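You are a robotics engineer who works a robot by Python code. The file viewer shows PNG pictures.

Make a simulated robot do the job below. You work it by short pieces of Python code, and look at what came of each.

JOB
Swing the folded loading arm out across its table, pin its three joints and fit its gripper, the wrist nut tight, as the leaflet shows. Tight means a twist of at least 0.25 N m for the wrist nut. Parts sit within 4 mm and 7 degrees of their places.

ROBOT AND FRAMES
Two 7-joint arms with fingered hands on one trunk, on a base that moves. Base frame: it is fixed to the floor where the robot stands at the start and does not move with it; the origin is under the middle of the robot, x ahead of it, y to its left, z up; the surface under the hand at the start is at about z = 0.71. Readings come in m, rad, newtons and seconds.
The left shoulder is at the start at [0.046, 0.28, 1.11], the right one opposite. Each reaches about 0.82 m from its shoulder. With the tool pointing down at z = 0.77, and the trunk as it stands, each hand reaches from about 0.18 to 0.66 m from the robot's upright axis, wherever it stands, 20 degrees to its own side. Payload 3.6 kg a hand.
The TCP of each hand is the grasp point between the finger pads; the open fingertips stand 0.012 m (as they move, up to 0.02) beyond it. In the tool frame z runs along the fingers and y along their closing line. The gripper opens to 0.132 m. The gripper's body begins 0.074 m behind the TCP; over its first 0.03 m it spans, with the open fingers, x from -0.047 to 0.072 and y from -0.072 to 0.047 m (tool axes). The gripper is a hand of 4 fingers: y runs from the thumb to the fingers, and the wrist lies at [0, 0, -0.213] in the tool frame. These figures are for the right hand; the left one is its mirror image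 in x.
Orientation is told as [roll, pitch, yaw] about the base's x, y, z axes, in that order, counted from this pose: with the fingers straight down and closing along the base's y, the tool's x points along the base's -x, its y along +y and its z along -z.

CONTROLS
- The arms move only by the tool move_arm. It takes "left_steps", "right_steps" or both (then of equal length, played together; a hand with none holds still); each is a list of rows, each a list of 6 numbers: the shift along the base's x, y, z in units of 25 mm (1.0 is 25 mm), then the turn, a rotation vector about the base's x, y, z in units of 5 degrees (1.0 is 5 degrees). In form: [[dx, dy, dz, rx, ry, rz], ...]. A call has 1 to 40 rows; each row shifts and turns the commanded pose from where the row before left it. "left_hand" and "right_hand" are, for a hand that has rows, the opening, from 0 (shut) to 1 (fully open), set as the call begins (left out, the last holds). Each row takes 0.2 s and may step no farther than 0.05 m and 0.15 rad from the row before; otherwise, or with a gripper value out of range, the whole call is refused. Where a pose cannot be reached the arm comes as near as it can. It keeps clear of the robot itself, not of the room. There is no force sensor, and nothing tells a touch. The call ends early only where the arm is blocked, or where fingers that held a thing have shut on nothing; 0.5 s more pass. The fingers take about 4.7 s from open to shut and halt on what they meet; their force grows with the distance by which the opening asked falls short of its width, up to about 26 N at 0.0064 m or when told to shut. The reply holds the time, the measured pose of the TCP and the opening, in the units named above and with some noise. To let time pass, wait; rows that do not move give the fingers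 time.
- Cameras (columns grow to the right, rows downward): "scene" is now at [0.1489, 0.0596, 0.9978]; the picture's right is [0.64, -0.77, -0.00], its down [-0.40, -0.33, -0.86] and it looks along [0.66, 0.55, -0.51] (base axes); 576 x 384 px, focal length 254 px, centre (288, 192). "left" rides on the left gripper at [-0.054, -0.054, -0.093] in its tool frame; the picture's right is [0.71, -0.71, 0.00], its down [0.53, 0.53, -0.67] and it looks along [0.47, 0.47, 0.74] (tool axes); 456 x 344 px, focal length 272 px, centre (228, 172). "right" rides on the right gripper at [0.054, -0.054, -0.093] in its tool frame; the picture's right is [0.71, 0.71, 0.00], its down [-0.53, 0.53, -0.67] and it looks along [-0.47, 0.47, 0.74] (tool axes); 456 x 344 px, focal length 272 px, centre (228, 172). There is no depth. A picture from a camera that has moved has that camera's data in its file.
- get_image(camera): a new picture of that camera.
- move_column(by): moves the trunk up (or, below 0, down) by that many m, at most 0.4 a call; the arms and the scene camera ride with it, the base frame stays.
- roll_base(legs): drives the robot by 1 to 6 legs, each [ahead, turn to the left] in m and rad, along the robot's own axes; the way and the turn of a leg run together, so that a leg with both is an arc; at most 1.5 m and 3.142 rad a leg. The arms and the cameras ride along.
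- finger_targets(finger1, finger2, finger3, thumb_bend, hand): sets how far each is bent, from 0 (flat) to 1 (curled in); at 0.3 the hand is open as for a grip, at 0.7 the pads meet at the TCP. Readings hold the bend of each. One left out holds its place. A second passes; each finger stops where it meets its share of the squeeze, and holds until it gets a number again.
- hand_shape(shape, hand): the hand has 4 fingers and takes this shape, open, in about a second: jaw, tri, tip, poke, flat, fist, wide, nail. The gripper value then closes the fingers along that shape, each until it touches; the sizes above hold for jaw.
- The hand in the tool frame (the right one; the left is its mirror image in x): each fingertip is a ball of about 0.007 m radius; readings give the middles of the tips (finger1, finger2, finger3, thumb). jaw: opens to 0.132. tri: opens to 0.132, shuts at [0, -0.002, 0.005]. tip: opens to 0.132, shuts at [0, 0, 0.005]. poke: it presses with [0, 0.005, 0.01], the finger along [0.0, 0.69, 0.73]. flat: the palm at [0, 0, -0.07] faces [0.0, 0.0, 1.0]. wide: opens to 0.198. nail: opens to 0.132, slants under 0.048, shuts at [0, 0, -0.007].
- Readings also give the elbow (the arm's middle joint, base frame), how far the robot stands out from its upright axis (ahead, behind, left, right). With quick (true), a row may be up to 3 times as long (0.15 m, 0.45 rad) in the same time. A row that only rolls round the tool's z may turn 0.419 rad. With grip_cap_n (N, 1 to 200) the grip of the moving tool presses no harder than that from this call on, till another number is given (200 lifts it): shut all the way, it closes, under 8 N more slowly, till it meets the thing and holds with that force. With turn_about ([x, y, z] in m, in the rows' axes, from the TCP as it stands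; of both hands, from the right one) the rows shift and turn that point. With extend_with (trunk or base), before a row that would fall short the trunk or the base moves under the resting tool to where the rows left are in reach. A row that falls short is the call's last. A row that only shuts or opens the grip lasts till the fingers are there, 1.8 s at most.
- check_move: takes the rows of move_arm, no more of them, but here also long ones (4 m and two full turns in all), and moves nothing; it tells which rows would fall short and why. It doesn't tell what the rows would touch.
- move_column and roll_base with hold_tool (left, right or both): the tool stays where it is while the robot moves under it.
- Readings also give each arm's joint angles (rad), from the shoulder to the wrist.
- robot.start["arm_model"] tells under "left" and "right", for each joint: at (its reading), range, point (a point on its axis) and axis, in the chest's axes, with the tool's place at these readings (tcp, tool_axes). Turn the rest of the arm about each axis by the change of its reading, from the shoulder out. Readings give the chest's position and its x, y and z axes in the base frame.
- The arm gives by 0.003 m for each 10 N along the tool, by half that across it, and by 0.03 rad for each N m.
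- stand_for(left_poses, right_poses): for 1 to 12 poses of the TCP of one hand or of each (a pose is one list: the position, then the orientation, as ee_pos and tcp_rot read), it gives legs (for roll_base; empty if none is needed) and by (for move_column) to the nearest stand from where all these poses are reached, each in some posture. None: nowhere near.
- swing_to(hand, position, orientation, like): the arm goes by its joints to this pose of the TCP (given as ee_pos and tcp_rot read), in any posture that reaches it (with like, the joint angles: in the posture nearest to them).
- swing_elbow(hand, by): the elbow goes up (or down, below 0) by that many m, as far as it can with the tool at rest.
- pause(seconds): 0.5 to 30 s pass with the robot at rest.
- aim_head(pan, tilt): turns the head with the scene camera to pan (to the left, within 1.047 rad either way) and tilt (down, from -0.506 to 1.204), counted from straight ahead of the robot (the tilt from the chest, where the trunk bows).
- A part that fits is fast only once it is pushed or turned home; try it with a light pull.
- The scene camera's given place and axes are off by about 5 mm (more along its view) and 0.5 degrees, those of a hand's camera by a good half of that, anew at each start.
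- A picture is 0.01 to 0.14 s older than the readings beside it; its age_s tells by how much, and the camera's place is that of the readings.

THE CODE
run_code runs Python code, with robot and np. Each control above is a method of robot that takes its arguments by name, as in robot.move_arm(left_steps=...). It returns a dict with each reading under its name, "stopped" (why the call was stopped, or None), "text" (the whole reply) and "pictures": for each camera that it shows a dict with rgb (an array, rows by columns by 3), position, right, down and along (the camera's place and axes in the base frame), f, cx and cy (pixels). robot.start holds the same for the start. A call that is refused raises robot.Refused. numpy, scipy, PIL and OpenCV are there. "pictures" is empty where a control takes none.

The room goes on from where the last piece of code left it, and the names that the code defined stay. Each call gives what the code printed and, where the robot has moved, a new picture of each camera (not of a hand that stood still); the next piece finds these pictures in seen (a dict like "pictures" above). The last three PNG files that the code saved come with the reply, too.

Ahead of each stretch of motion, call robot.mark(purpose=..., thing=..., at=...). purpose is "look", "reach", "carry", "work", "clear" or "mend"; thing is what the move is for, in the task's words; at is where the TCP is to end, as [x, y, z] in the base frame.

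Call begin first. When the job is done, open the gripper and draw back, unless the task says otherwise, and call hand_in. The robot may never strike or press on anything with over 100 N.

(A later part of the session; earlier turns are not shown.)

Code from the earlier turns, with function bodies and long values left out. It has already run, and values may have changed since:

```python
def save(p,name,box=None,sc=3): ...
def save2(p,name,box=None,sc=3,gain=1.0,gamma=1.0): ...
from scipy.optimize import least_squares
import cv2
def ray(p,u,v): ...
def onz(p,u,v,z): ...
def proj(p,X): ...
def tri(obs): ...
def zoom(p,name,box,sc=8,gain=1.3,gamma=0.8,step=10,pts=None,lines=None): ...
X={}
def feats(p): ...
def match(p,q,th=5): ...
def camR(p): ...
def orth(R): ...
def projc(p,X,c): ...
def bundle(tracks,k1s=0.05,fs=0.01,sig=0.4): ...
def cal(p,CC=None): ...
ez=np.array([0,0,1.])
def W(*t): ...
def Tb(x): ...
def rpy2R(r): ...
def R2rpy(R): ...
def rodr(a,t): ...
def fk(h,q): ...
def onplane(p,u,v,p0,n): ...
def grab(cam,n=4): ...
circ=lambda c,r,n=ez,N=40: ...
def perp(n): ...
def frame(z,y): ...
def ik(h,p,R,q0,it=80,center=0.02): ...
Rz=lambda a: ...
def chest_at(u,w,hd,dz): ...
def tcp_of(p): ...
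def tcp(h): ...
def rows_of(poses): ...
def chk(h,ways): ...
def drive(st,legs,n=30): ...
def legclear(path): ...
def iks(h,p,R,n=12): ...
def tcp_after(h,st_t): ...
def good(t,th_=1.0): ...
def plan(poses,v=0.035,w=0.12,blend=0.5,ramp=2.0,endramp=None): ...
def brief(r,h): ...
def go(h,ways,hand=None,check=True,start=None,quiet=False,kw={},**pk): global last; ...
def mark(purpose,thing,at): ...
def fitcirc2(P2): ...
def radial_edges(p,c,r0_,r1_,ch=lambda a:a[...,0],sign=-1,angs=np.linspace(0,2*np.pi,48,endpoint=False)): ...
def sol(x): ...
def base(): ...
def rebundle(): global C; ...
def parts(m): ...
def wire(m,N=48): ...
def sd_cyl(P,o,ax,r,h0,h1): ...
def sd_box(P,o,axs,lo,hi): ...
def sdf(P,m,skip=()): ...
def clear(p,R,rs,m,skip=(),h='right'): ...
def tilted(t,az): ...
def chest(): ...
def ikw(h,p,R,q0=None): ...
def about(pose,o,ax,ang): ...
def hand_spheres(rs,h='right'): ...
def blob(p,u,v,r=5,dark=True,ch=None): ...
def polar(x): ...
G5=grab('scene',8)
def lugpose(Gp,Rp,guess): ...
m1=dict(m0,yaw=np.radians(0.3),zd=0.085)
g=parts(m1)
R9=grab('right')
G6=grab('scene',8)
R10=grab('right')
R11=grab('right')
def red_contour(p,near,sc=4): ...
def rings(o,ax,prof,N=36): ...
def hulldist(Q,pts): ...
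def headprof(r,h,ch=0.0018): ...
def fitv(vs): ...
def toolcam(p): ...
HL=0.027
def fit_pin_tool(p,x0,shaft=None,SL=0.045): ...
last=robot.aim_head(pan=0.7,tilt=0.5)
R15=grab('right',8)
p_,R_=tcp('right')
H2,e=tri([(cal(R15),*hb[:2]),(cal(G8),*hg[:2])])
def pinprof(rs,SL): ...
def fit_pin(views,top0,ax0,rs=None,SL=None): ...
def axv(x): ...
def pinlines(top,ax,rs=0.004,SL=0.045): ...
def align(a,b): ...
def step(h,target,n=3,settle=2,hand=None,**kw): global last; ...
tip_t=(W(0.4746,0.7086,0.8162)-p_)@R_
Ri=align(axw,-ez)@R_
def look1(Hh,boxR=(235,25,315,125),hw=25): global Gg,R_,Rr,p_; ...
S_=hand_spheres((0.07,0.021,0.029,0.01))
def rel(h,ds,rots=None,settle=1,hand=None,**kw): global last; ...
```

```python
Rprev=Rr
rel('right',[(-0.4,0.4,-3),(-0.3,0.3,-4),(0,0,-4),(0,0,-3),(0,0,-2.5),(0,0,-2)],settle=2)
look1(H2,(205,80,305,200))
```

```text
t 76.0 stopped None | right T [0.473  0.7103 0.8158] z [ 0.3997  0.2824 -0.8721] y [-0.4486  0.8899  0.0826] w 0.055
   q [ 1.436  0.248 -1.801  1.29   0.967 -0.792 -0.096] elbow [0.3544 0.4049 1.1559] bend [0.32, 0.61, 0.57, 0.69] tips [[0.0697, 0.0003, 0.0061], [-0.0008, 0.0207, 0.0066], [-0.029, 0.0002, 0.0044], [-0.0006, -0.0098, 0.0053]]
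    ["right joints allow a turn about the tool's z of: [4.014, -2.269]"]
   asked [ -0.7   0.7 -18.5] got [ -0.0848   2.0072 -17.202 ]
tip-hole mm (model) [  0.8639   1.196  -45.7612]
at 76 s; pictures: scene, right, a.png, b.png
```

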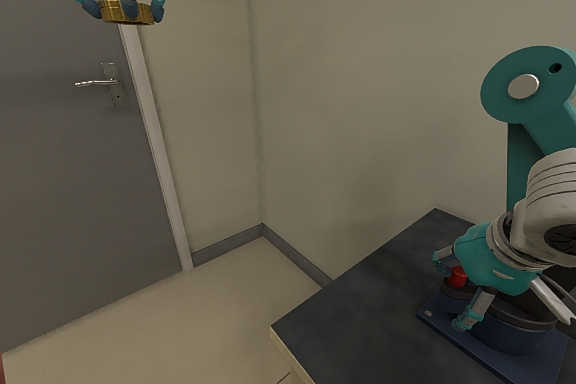

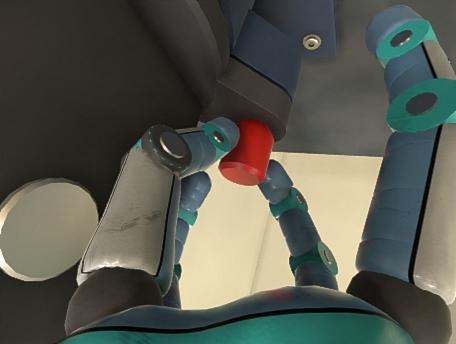

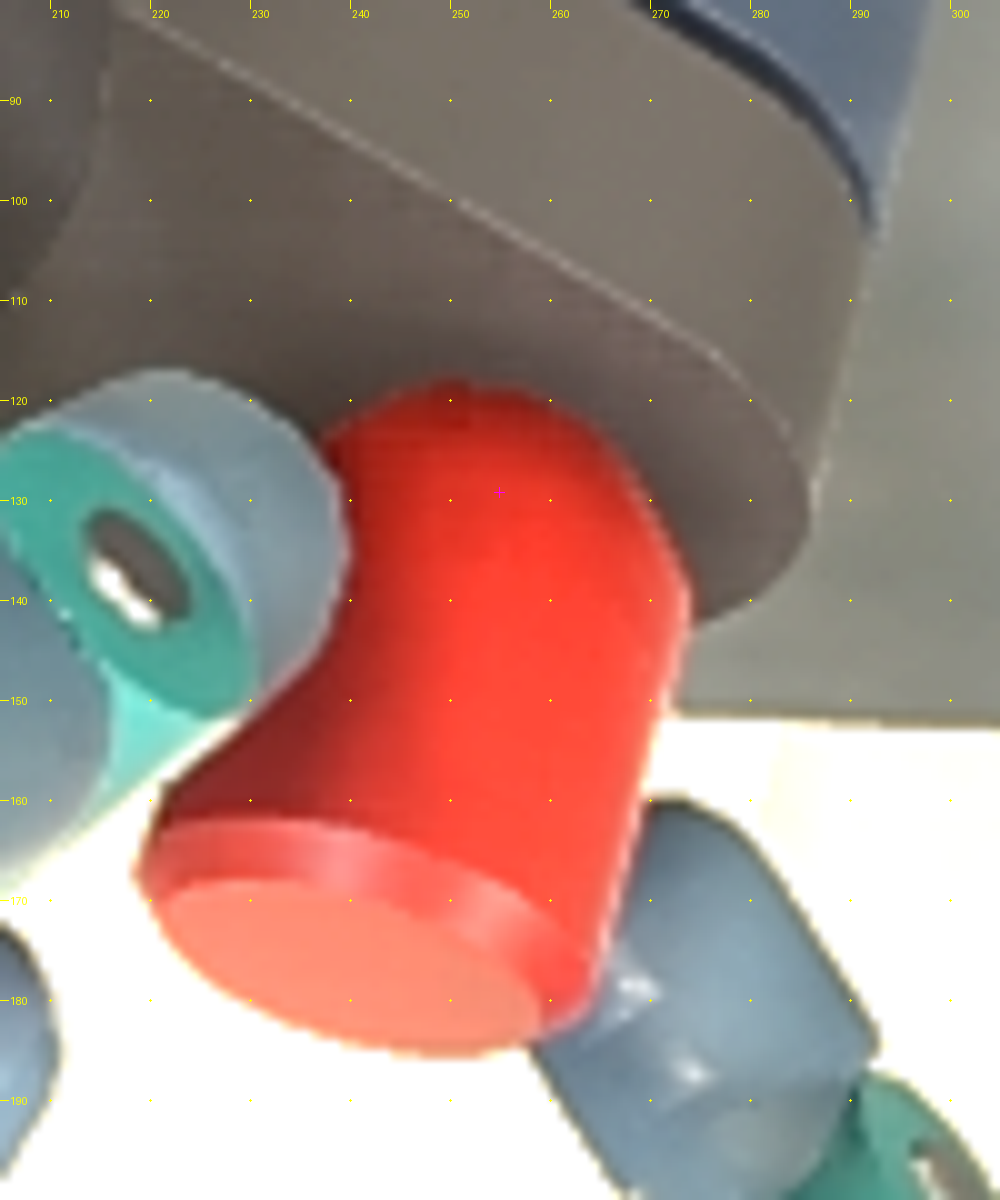

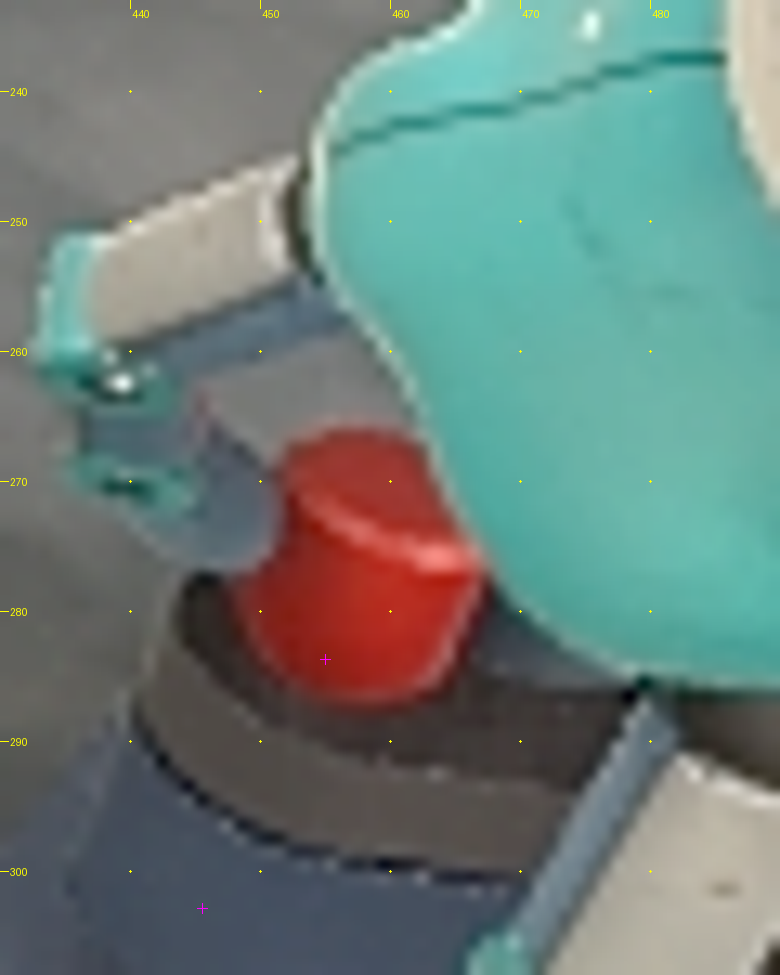

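```python
def head_pos(views,guess,ax):
    vs=[(cal(p),red_contour(p,proj(cal(p),guess+ax*0.013)[0])) for p in views]
    f=lambda x:np.concatenate([hulldist(proj(p,rings(guess+x/1000,ax,headprof(0.0102,HL))),c) for p,c in vs])
    s_=least_squares(f,np.zeros(3),loss='cauchy',f_scale=0.7)
    return guess+s_.x/1000
print('top',Tb(head_pos([Rr,Gg],H2+[0,0,HL],-ez)-H2)*1000,Tb(head_pos([Rr],H2+[0,0,HL],-ez)-H2)*1000)
Ra=Rr
rel('right',[(0,-0.5,-1.5),(0,-0.3,-1.5)],settle=1)
look1(H2,(205,80,305,200))
print('top',Tb(head_pos([Rr,Gg],H2+[0,0,HL],-ez)-H2)*1000,Tb(head_pos([Rr],H2+[0,0,HL],-ez)-H2)*1000)
```

```text
top [ 0.538   0.8819 26.0173] [ 0.9862  2.0724 25.3347]
t 77.1 stopped None | right T [0.4722 0.7096 0.8163] z [ 0.4024  0.2845 -0.8702] y [-0.45    0.8892  0.0826] w 0.055
   q [ 1.433  0.246 -1.803  1.286  0.962 -0.791 -0.094] elbow [0.3504 0.4063 1.1557] bend [0.32, 0.61, 0.57, 0.69] tips [[0.0697, 0.0003, 0.0061], [-0.0008, 0.0207, 0.0066], [-0.029, 0.0002, 0.0044], [0.0005, -0.0089, 0.0058]]
    ["right joints allow a turn about the tool's z of: [4.014, -2.269]"]
   asked [ 0.  -0.8 -3. ] got [-0.8526 -0.658   0.4628]
tip-hole mm (model) [  0.2302   0.6521 -45.2883]
top [-0.4086  0.5    27.6755] [-0.0297  1.484  27.1435]
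at 77 s; pictures: scene, a.png, b.png
```

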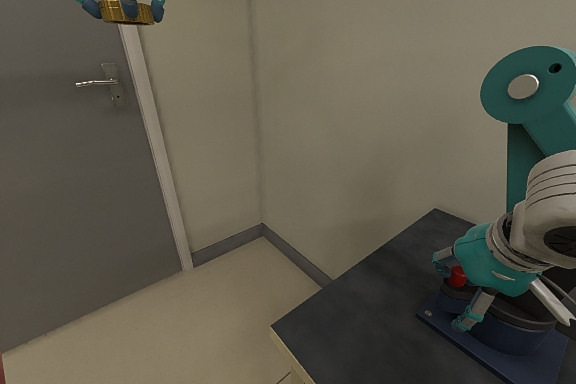

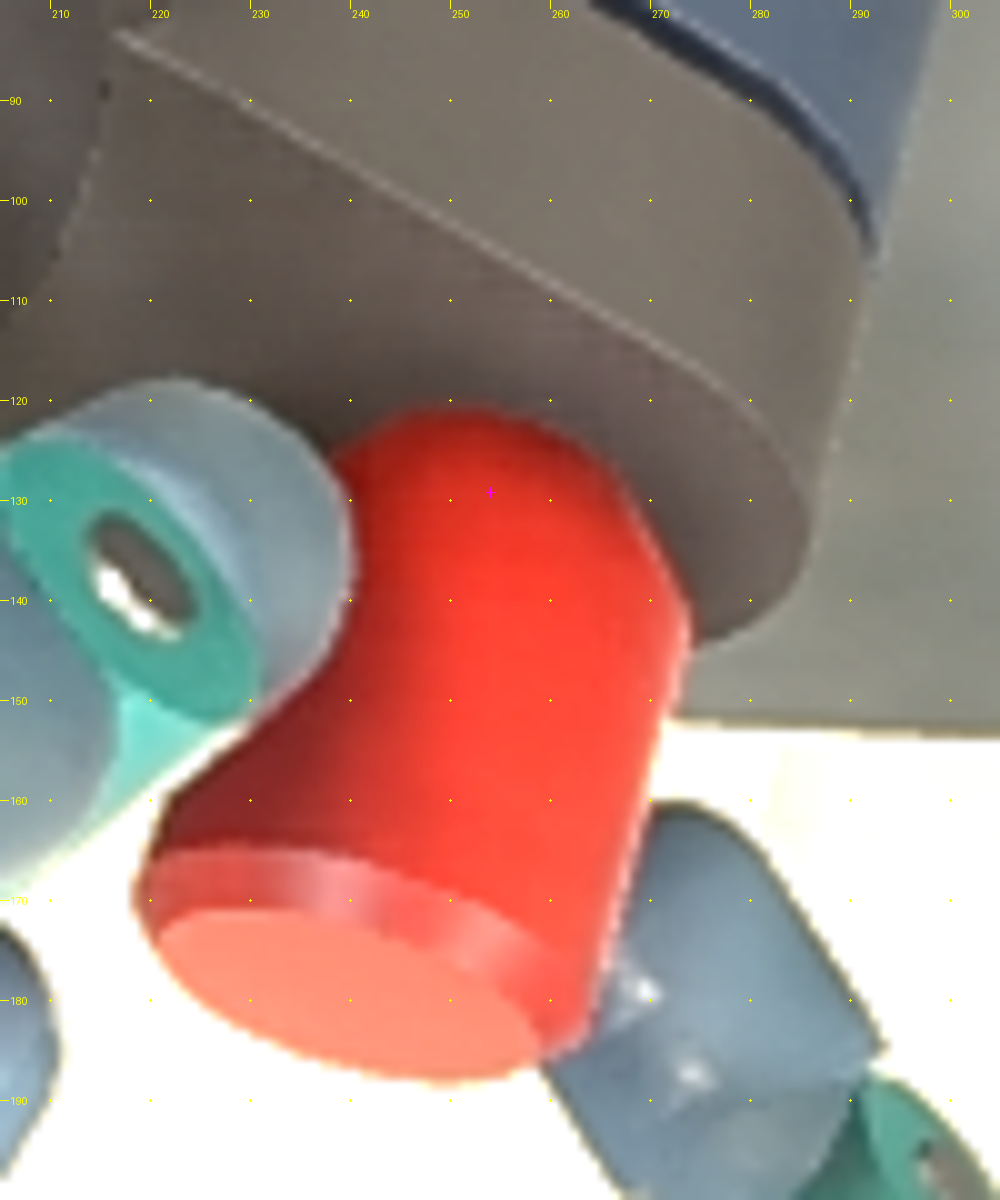

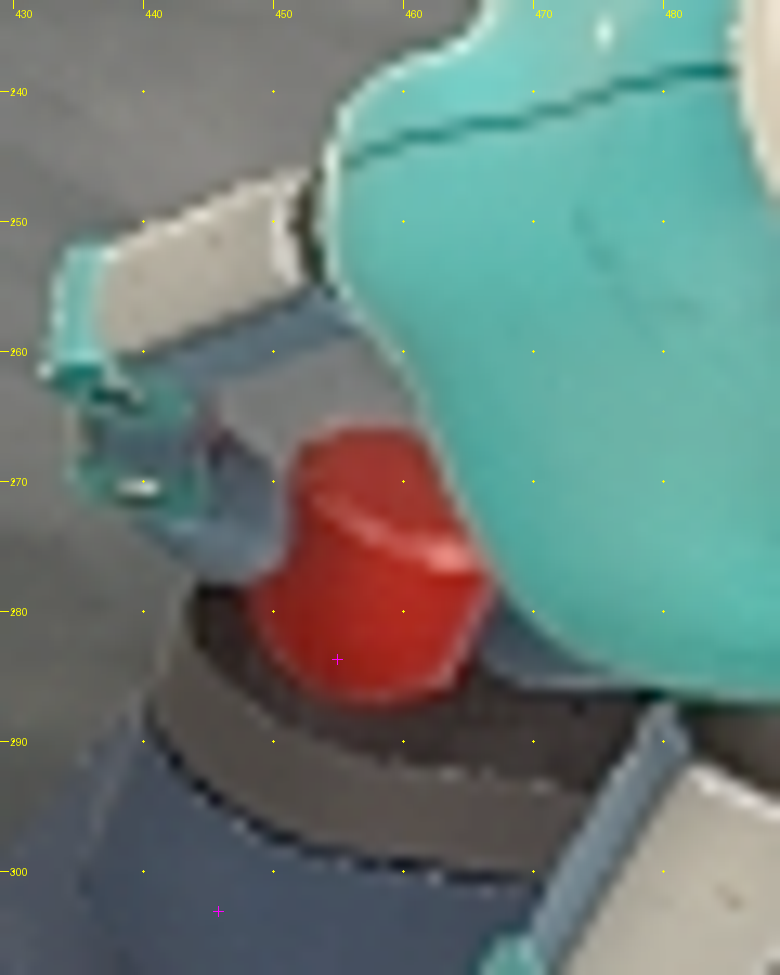

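```python
Rb_=Rr
rel('right',[(0,0,2.5),(0,0,3),(0,0,2.5)],settle=1)
look1(H2,(205,80,305,200))
```

```text
t 78.4 stopped None | right T [0.4727 0.7088 0.8199] z [ 0.3971  0.281  -0.8737] y [-0.4487  0.8899  0.0823] w 0.055
   q [ 1.45   0.251 -1.817  1.299  0.981 -0.784 -0.087] elbow [0.3539 0.4052 1.1619] bend [0.32, 0.61, 0.57, 0.69] tips [[0.0697, 0.0003, 0.0061], [-0.0008, 0.0207, 0.0066], [-0.0285, 0.0005, 0.005], [0.0005, -0.0089, 0.0058]]
    ["right joints allow a turn about the tool's z of: [4.014, -2.269]"]
   asked [0. 0. 8.] got [ 0.5595 -0.8186  3.6133]
tip-hole mm (model) [  0.3866  -0.3952 -41.6945]
at 78 s; pictures: scene, right, a.png, b.png
```

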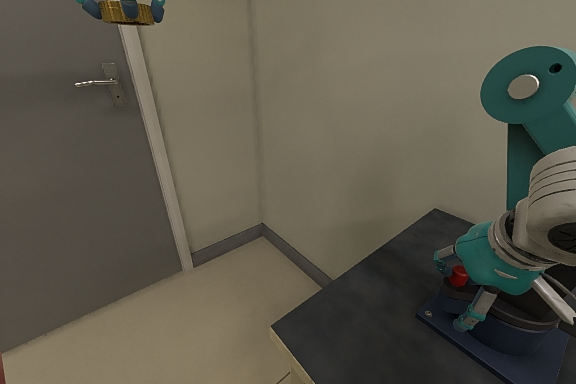

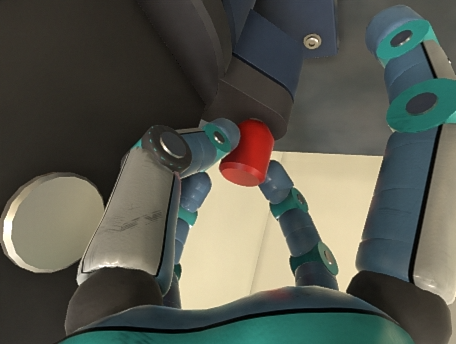

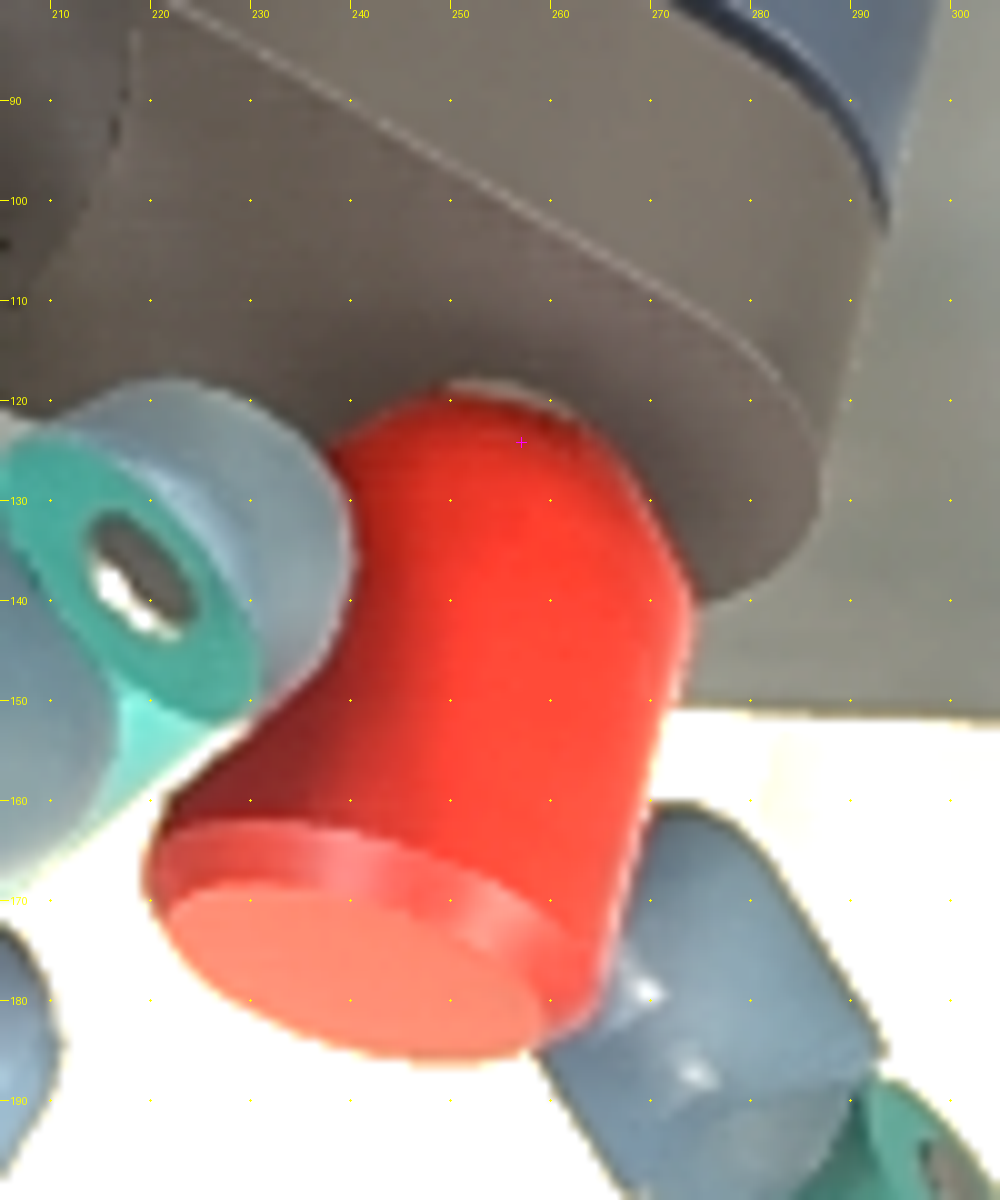

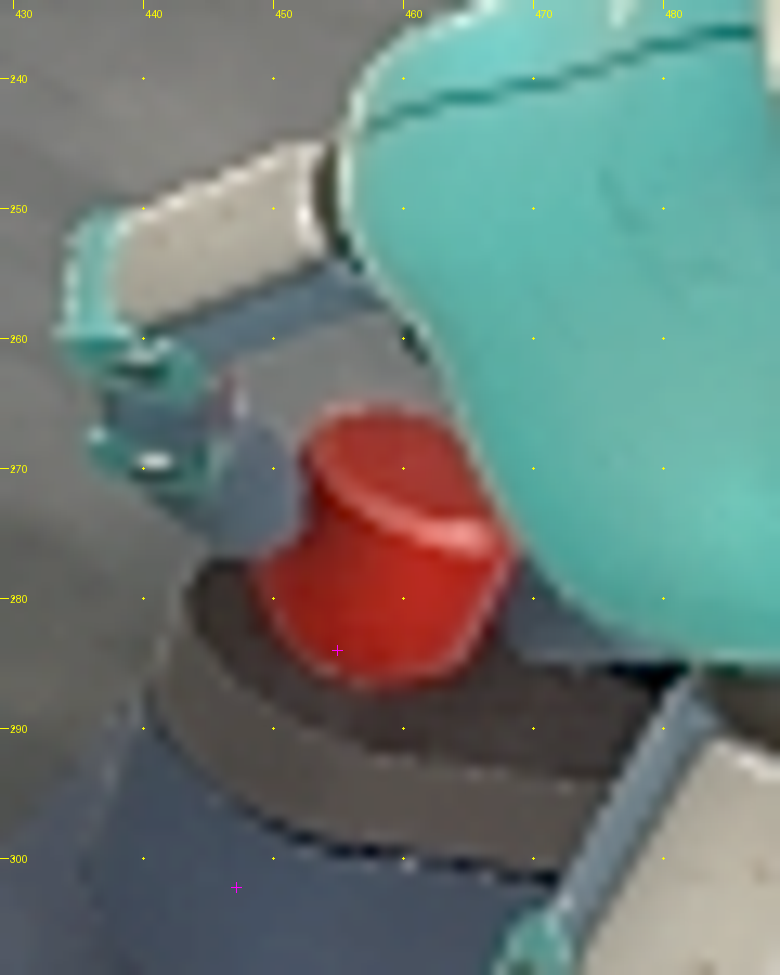

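```python
Rc_=Rr
rel('right',[(0,0,-3),(0,0,-4),(0,0,-3),(0,0,-2),(0,0,-1.5)],settle=2)
look1(H2,(205,80,305,200))
def shift_of(a,b,box):
    A=cv2.cvtColor(a['rgb'],cv2.COLOR_RGB2GRAY).astype(np.float32);B=cv2.cvtColor(b['rgb'],cv2.COLOR_RGB2GRAY).astype(np.float32)
    k=8;t=cv2.resize(a['rgb'][box[1]:box[3],box[0]:box[2]],None,fx=k,fy=k,interpolation=cv2.INTER_CUBIC);m_=14
    s_=cv2.resize(b['rgb'][box[1]-m_:box[3]+m_,box[0]-m_:box[2]+m_],None,fx=k,fy=k,interpolation=cv2.INTER_CUBIC)
    r_=cv2.matchTemplate(s_,t,cv2.TM_CCOEFF_NORMED);_,mx,_,loc=cv2.minMaxLoc(r_)
    return np.array(loc)/k-m_,round(mx,3)
for nm,b_ in [('first',Ra),('pull',Rc_),('now',Rr)]:print(nm,'lug',shift_of(Rb_,b_,(277,100,297,146)),'pin',shift_of(Rb_,b_,(243,116,268,130)),shift_of(Rb_,b_,(217,166,255,192)))
```

```text
t 80.3 stopped None | right T [0.4736 0.7082 0.8105] z [ 0.4011  0.283  -0.8712] y [-0.4506  0.889   0.0814] w 0.0546
   q [ 1.431  0.237 -1.82   1.274  0.963 -0.773 -0.089] elbow [0.3496 0.4074 1.1541] bend [0.32, 0.61, 0.57, 0.69] tips [[0.0697, 0.0003, 0.0061], [-0.0008, 0.0207, 0.0066], [-0.0285, 0.0005, 0.005], [0.0005, -0.0089, 0.0058]]
    ["right joints allow a turn about the tool's z of: [4.014, -2.094]"]
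   asked [  0.    0.  -13.5] got [ 0.8484 -0.6121 -9.365 ]
tip-hole mm (model) [  1.5565  -0.9054 -51.0514]
first lug (array([-0.125, -2.25 ]), 0.977) pin (array([ 0.25 , -2.375]), 0.99) (array([ 0.25 , -2.625]), 0.992)
pull lug (array([ 1.  , -4.25]), 0.965) pin (array([ 0.375, -1.625]), 0.961) (array([ 0.75 , -1.875]), 0.992)
now lug (array([-2.75 ,  9.125]), 0.958) pin (array([-0.875, 10.75 ]), 0.959) (array([-4.125, 10.   ]), 0.978)
at 80 s; pictures: scene, right, a.png, b.png
```

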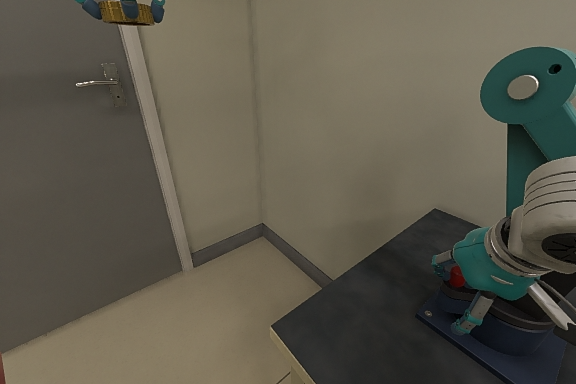

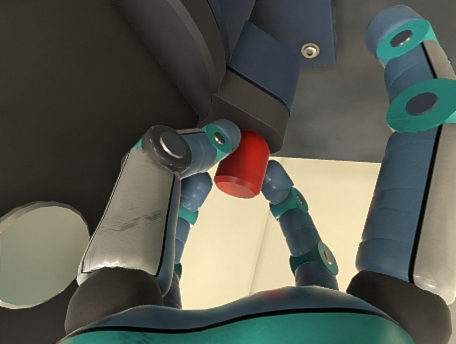

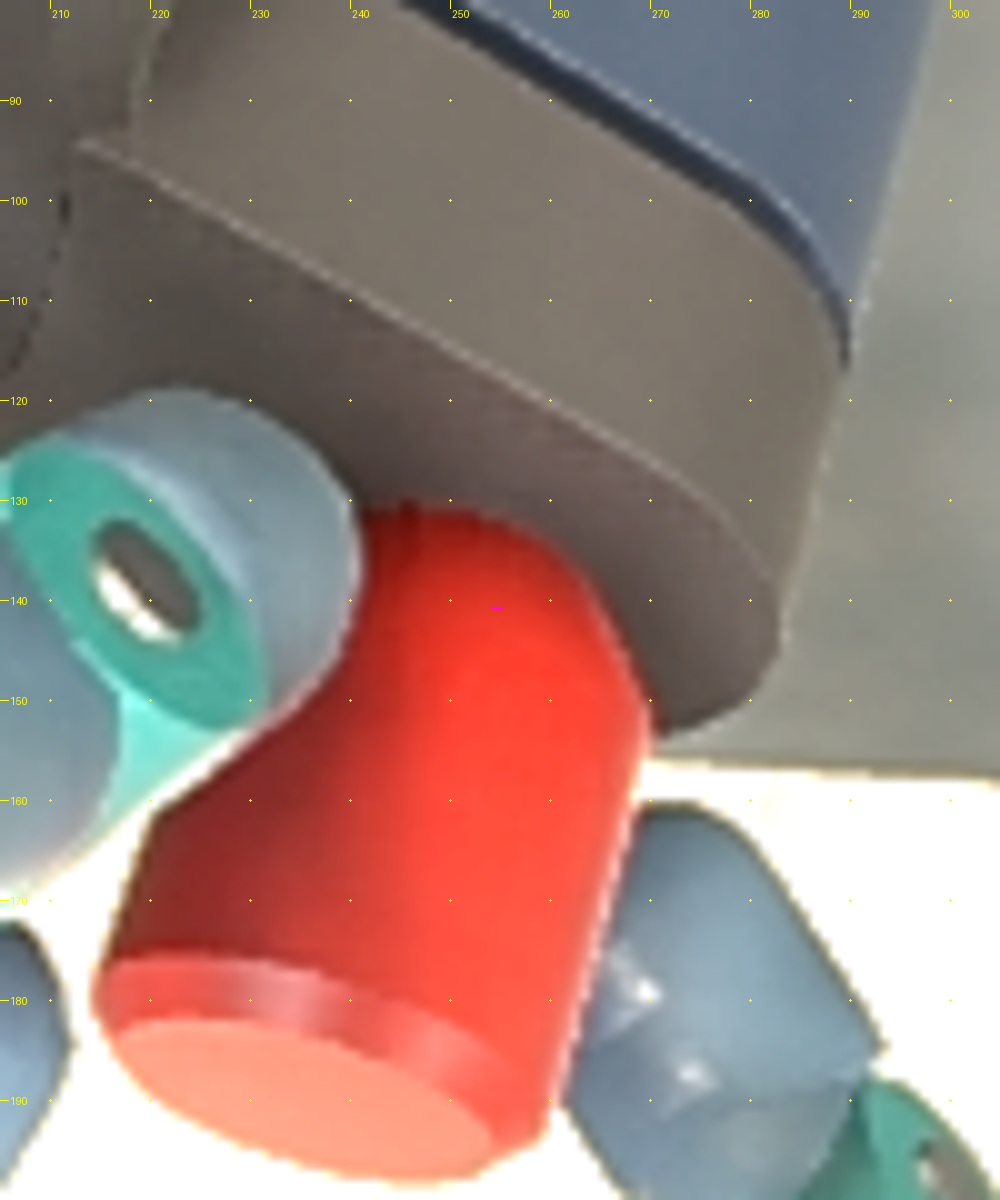

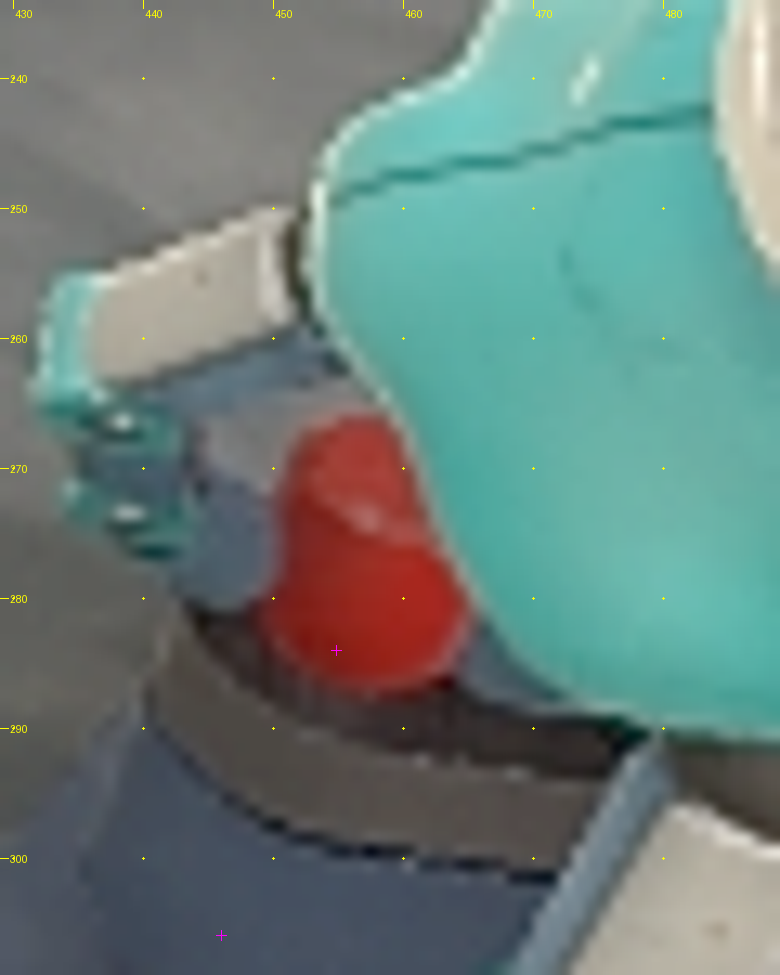

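```python
Rd_=Rr
def fitprof(p,guess,ax):
    q=cal(p);c=red_contour(p,proj(q,guess+ax*0.013)[0])
    def pf(x): return [(0,0.0102-x[3]/1000),(x[4]/1000,0.0102),(x[5]/1000,0.0102),(x[6]/1000,x[7]/1000)]
    f=lambda x:np.r_[hulldist(proj(q,rings(guess+x[:3]/1000,ax,pf(x),72)),c),(x[3]-x[4])*2]
    s_=least_squares(f,[0,0,0,1.8,1.8,23,26,7],loss='cauchy',f_scale=0.3)
    return guess+s_.x[:3]/1000,pf(s_.x),s_.x[3:]
for nm,p in [('a',Ra),('b',Rb_),('d',Rd_)]:
    t_,pf,x=fitprof(p,H2+[0,0,HL],-ez);print(nm,Tb(t_-H2)*1000,x)
for p in (R9,R10,R11):
    t1,pf1,x=fitprof(p,X['pin1'],-ez);print(Tb(t1),x)
L=[circ(t_-ez*h,r) for h,r in pf]
zoom(cal(Rd_),'a.png',(205,90,305,205),10,1.8,0.8,lines=L+[circ(t_-ez*pf[3][0],0.0150)])
zoom(cal(R11),'b.png',(195,95,285,190),11,1.0,1,lines=[circ(t1-ez*h,r) for h,r in pf1])
```

```text
a [-0.8592 -2.3808 27.0177] [ 1.6468  1.6537 22.0997 26.3261  7.1989]
b [-1.6717 -2.4584 28.5459] [ 1.6513  1.654  22.2711 26.6269  6.9609]
d [ 0.8599 -2.7128 27.5166] [ 1.8559  1.8543 22.6478 26.7283  7.2219]
[0.3905 0.219  0.789 ] [ 1.3933  1.4118 23.5432 26.      7.    ]
[0.3897 0.2195 0.7907] [ 0.8415  1.1329 23.0597 26.      7.    ]
[0.3881 0.2174 0.7909] [ 1.6835  2.2768 21.692  27.8973  6.2519]
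at 80 s; pictures: a.png, b.png
```

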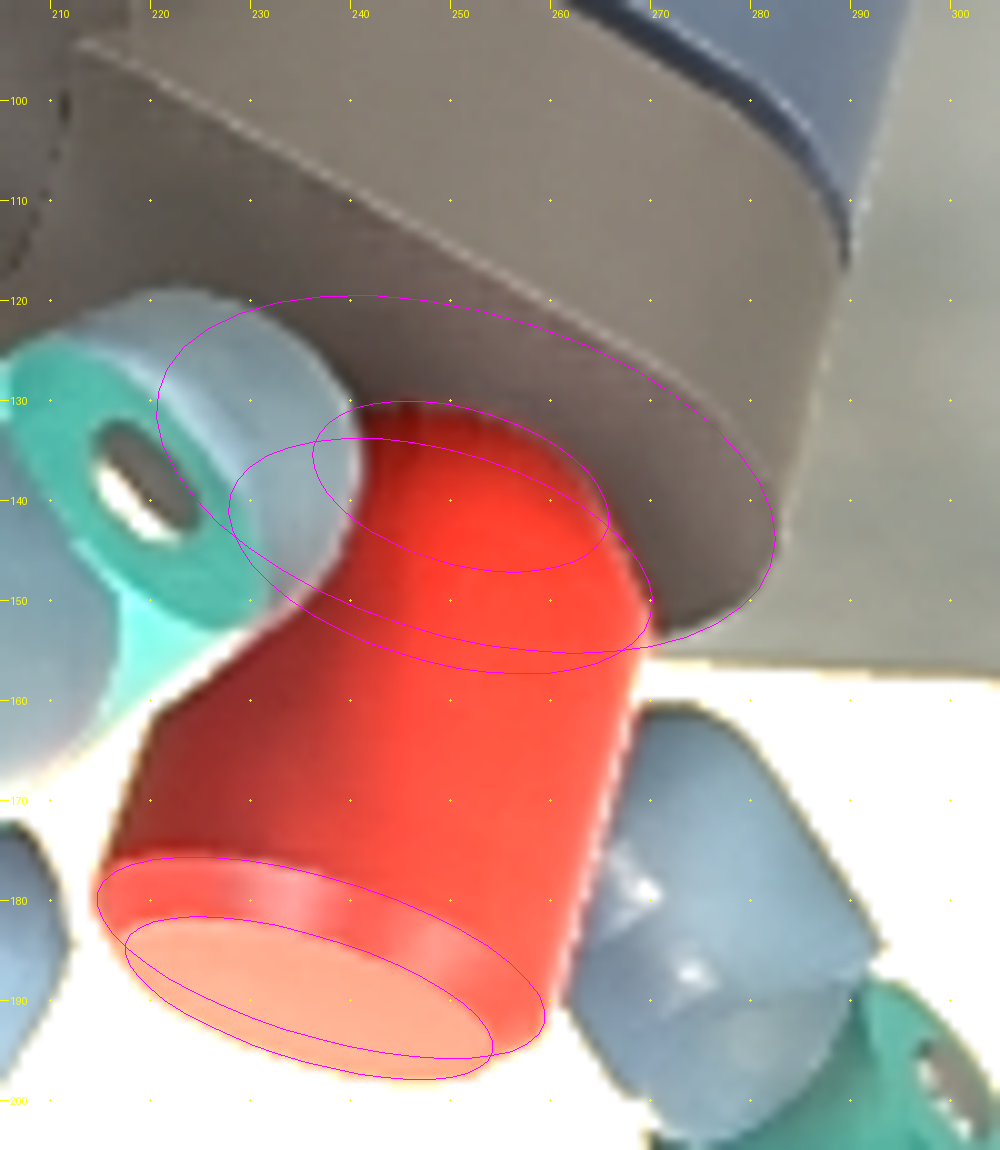

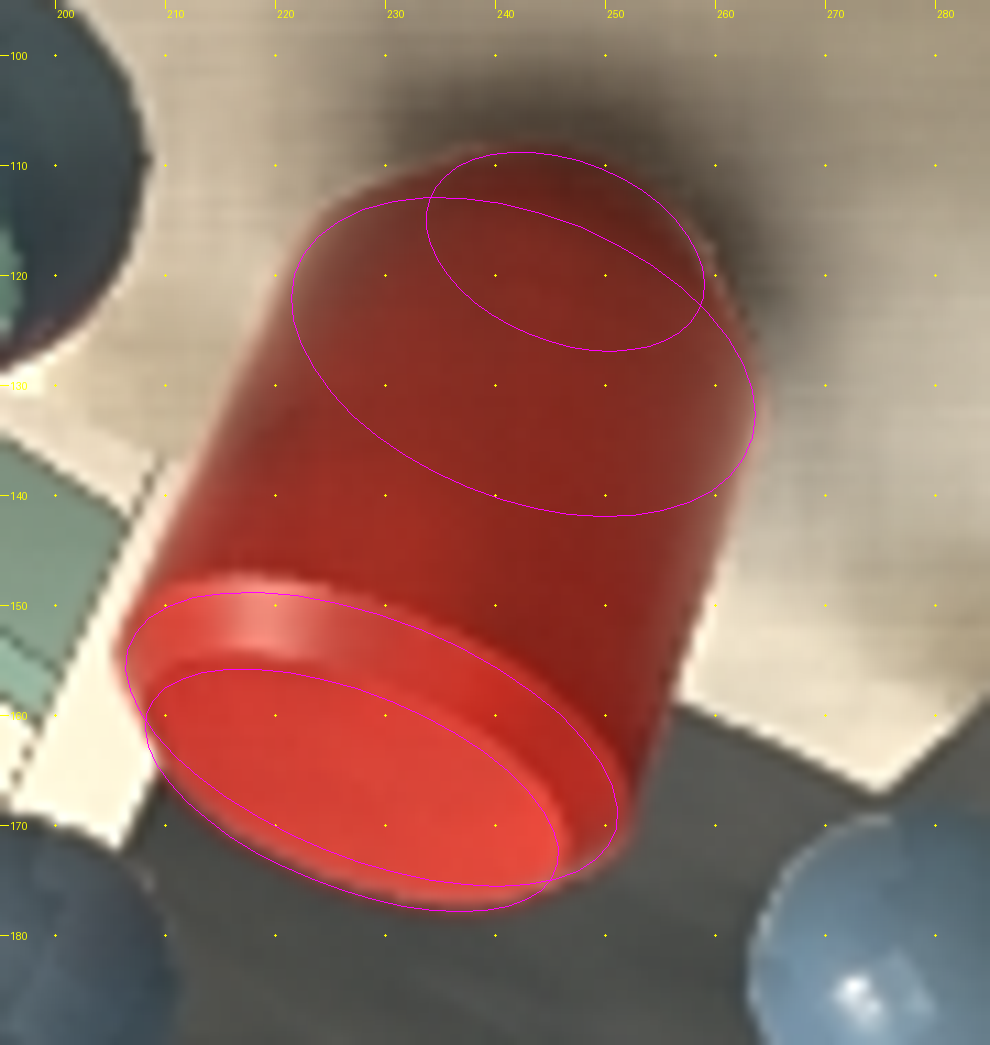

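```python
def headprof(r,h,ch=0.0018): return [(0,r-ch),(ch,r),(h-0.0043,r),(h,r-0.0031)]
HL=0.0266
rel('right',[(0,0,0),(0,0,0),(0,0,-1.5),(0,0,-1.5)],settle=1,grip_cap_n=200)
Re_=grab('right',8)
print('lug',shift_of(Rd_,Re_,(274,109,294,155)),'pin',shift_of(Rd_,Re_,(213,176,251,202)))
```

```text
t 81.8 stopped None | right T [0.4739 0.7098 0.8092] z [ 0.4047  0.2822 -0.8698] y [-0.45    0.8895  0.0792] w 0.0546
   q [ 1.428  0.234 -1.822  1.269  0.956 -0.773 -0.087] elbow [0.3509 0.4082 1.1498] bend [0.32, 0.61, 0.57, 0.69] tips [[0.0697, 0.0003, 0.0061], [-0.0008, 0.0207, 0.0066], [-0.0292, -0.0009, 0.0052], [-0.0003, -0.0074, 0.0061]]
    ["right joints allow a turn about the tool's z of: [4.014, -2.094]"]
   asked [ 0.  0. -3.] got [ 0.3602  1.6441 -1.339 ]
lug (array([0.  , 2.25]), 0.968) pin (array([-0.625,  2.875]), 0.994)
at 82 s; pictures: scene
```

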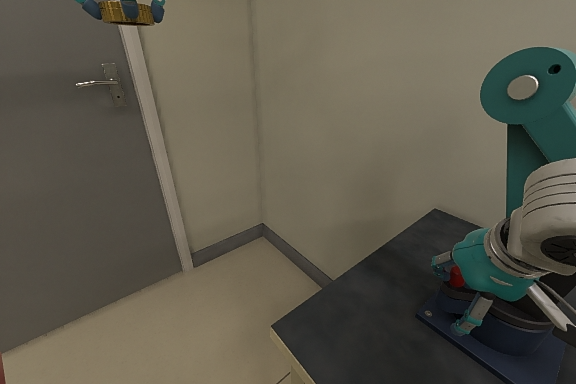

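```python
rel('right',[(0,0,3),(0,0,4),(0,0,2.8)],settle=1)
look1(H2,(205,80,305,200))
print('lug',shift_of(Rd_,Rr,(274,109,294,155)),'pin',shift_of(Rd_,Rr,(213,176,251,202)))
```

```text
t 83.1 stopped None | right T [0.4724 0.7108 0.8144] z [ 0.3981  0.2806 -0.8734] y [-0.4506  0.8891  0.0803] w 0.0546
   q [ 1.436  0.241 -1.817  1.283  0.969 -0.782 -0.091] elbow [0.3537 0.4089 1.1544] bend [0.32, 0.61, 0.59, 0.69] tips [[0.0697, 0.0003, 0.0061], [-0.0008, 0.0207, 0.0066], [-0.0253, -0.0003, 0.004], [-0.0001, -0.009, 0.0059]]
    ["right joints allow a turn about the tool's z of: [4.014, -2.269]"]
   asked [0.  0.  9.8] got [-1.5732  1.0163  5.1678]
tip-hole mm (model) [  0.1213   1.5619 -47.239 ]
lug (array([ 0.   , -2.625]), 0.958) pin (array([1.25, 0.5 ]), 0.953)
at 83 s; pictures: scene, right, a.png, b.png
```

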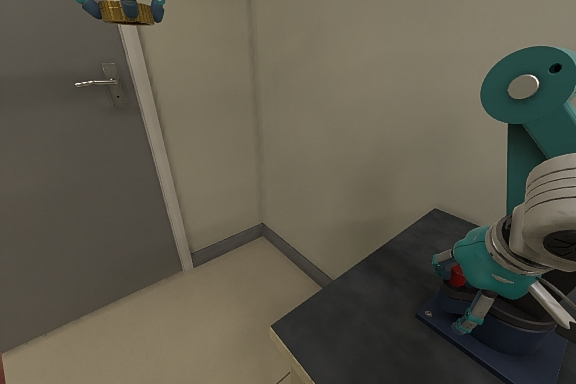

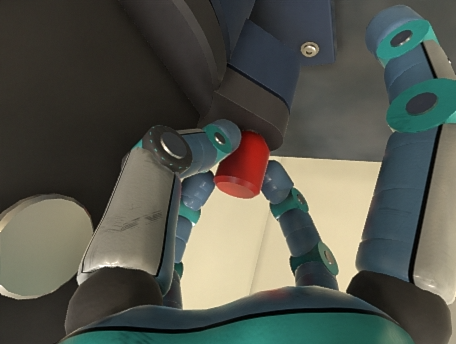

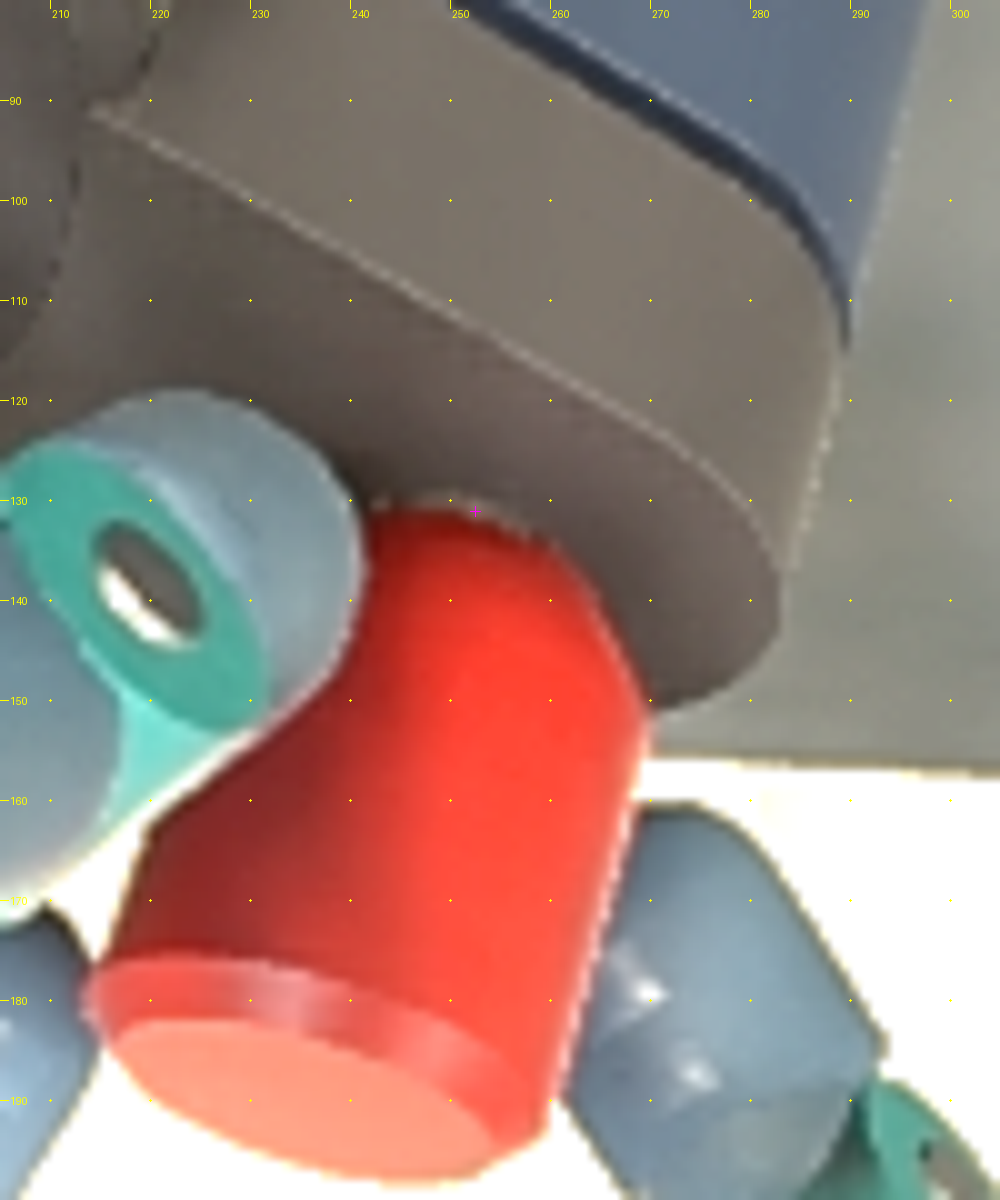

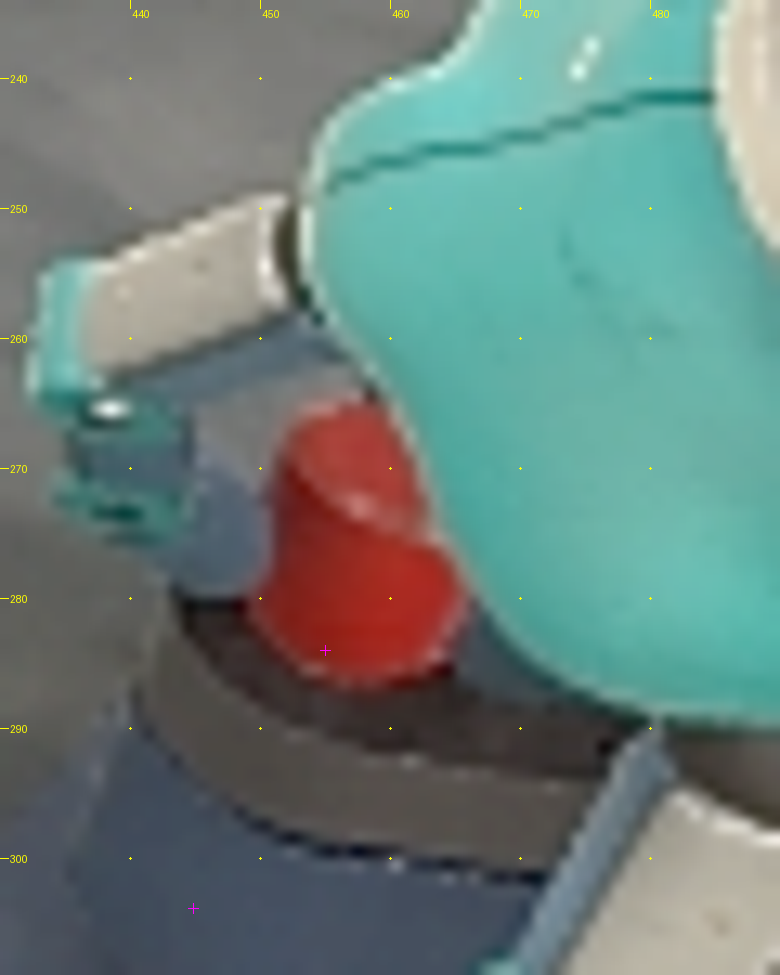

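```python
rel('right',[(0,0,-2),(0,0,-1.5)],settle=0)
mark('clear','pin for the turret',p_+W(-0.03,0,0.06))
last=robot.finger_targets(hand='right',finger2=0.55,finger3=0.575,thumb_bend=0.635);brief(last,'right')
look1(H2,(205,80,305,200))
print('lug',shift_of(Rd_,Rr,(274,109,294,155)),'pin',shift_of(Rd_,Rr,(213,176,251,202)))
g=parts(m1)
def onface(p,uv,b): 
    q=onplane(cal(p),uv[0],uv[1],g['c']+g['b']*b,g['b'])-g['S'];return np.array([q@g['a'],q[2]])
for Gp in (G5,G6):
    capS=onface(Gp,blob(Gp,299,242,11,dark=False),-0.0385);hS=onface(Gp,blob(Gp,284.5,230,5),-0.036)
    capE=onface(Gp,blob(Gp,250,115,12,dark=False,ch=lambda a:a[...,0]),-0.0405);hE=onface(Gp,blob(Gp,263,102,6),-0.038)
    print('capS',capS,'hole',hS-capS,np.hypot(*(hS-capS)),np.degrees(np.arctan2(*(hS-capS))),'capE',capE,np.hypot(*(capE-capS)),np.degrees(np.arctan2(*(capE-capS))),'hole',np.hypot(*(hE-capE)),np.degrees(np.arctan2(*(hE-capE))))
    print(blob(Gp,284.5,230,5),blob(Gp,263,102,6))
zoom(cal(G6),'c.png',(215,75,380,295),5.5,1.8,0.7,lines=wire(m1).values())
```

```text
t 84.0 stopped None | right T [0.4731 0.7083 0.8109] z [ 0.3994  0.2787 -0.8734] y [-0.4494  0.8899  0.0784] w 0.0546
   q [ 1.431  0.237 -1.817  1.278  0.963 -0.78  -0.089] elbow [0.3532 0.4058 1.1544] bend [0.32, 0.61, 0.59, 0.69] tips [[0.0697, 0.0003, 0.0061], [-0.0008, 0.0207, 0.0066], [-0.0262, 0.0, 0.0045], [-0.0001, -0.009, 0.0059]]
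    ["right joints allow a turn about the tool's z of: [4.014, -2.269]"]
   asked [ 0.   0.  -3.5] got [ 0.7779 -2.5461 -3.4814]
t 85.3 stopped None | right T [0.4729 0.7084 0.8109] z [ 0.3986  0.2786 -0.8738] y [-0.4491  0.89    0.0788] w 0.0562
   q [ 1.431  0.237 -1.817  1.278  0.965 -0.78  -0.091] elbow [0.3532 0.4058 1.1544] bend [0.32, 0.55, 0.61, 0.66] tips [[0.0697, 0.0003, 0.0061], [-0.0001, 0.0297, 0.0054], [-0.0219, 0.0, 0.0038], [0.0002, -0.0157, 0.0063]]
tip-hole mm (model) [  0.7121  -0.9587 -50.6895]
lug (array([-1.375,  0.25 ]), 0.973) pin (array([1.125, 0.75 ]), 0.909)
capS [ 0.0005 -0.    ] hole [-0.0262  0.0188] 0.032252019418666254 -54.35029158944176 capE [-0.0746  0.2073] 0.22046884620208868 -19.891985717535217 hole 0.026759714691486962 45.36142284837255
(284.5648928512136, 230.30968566997944, array([3.79, 5.03])) (263.22709282631996, 102.21834745851851, array([5.79, 6.54]))
capS [0.0004 0.0004] hole [-0.0261  0.0183] 0.031876764861958125 -54.91589089091727 capE [-0.0745  0.2073] 0.22005423286511366 -19.920630692149917 hole 0.02690851935341142 45.27079428352003
(284.46349660092596, 229.88416123196168, array([3.82, 4.8 ])) (263.0095643044553, 101.36308967682945, array([5.75, 6.67]))
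at 85 s; pictures: scene, a.png, b.png, c.png
```

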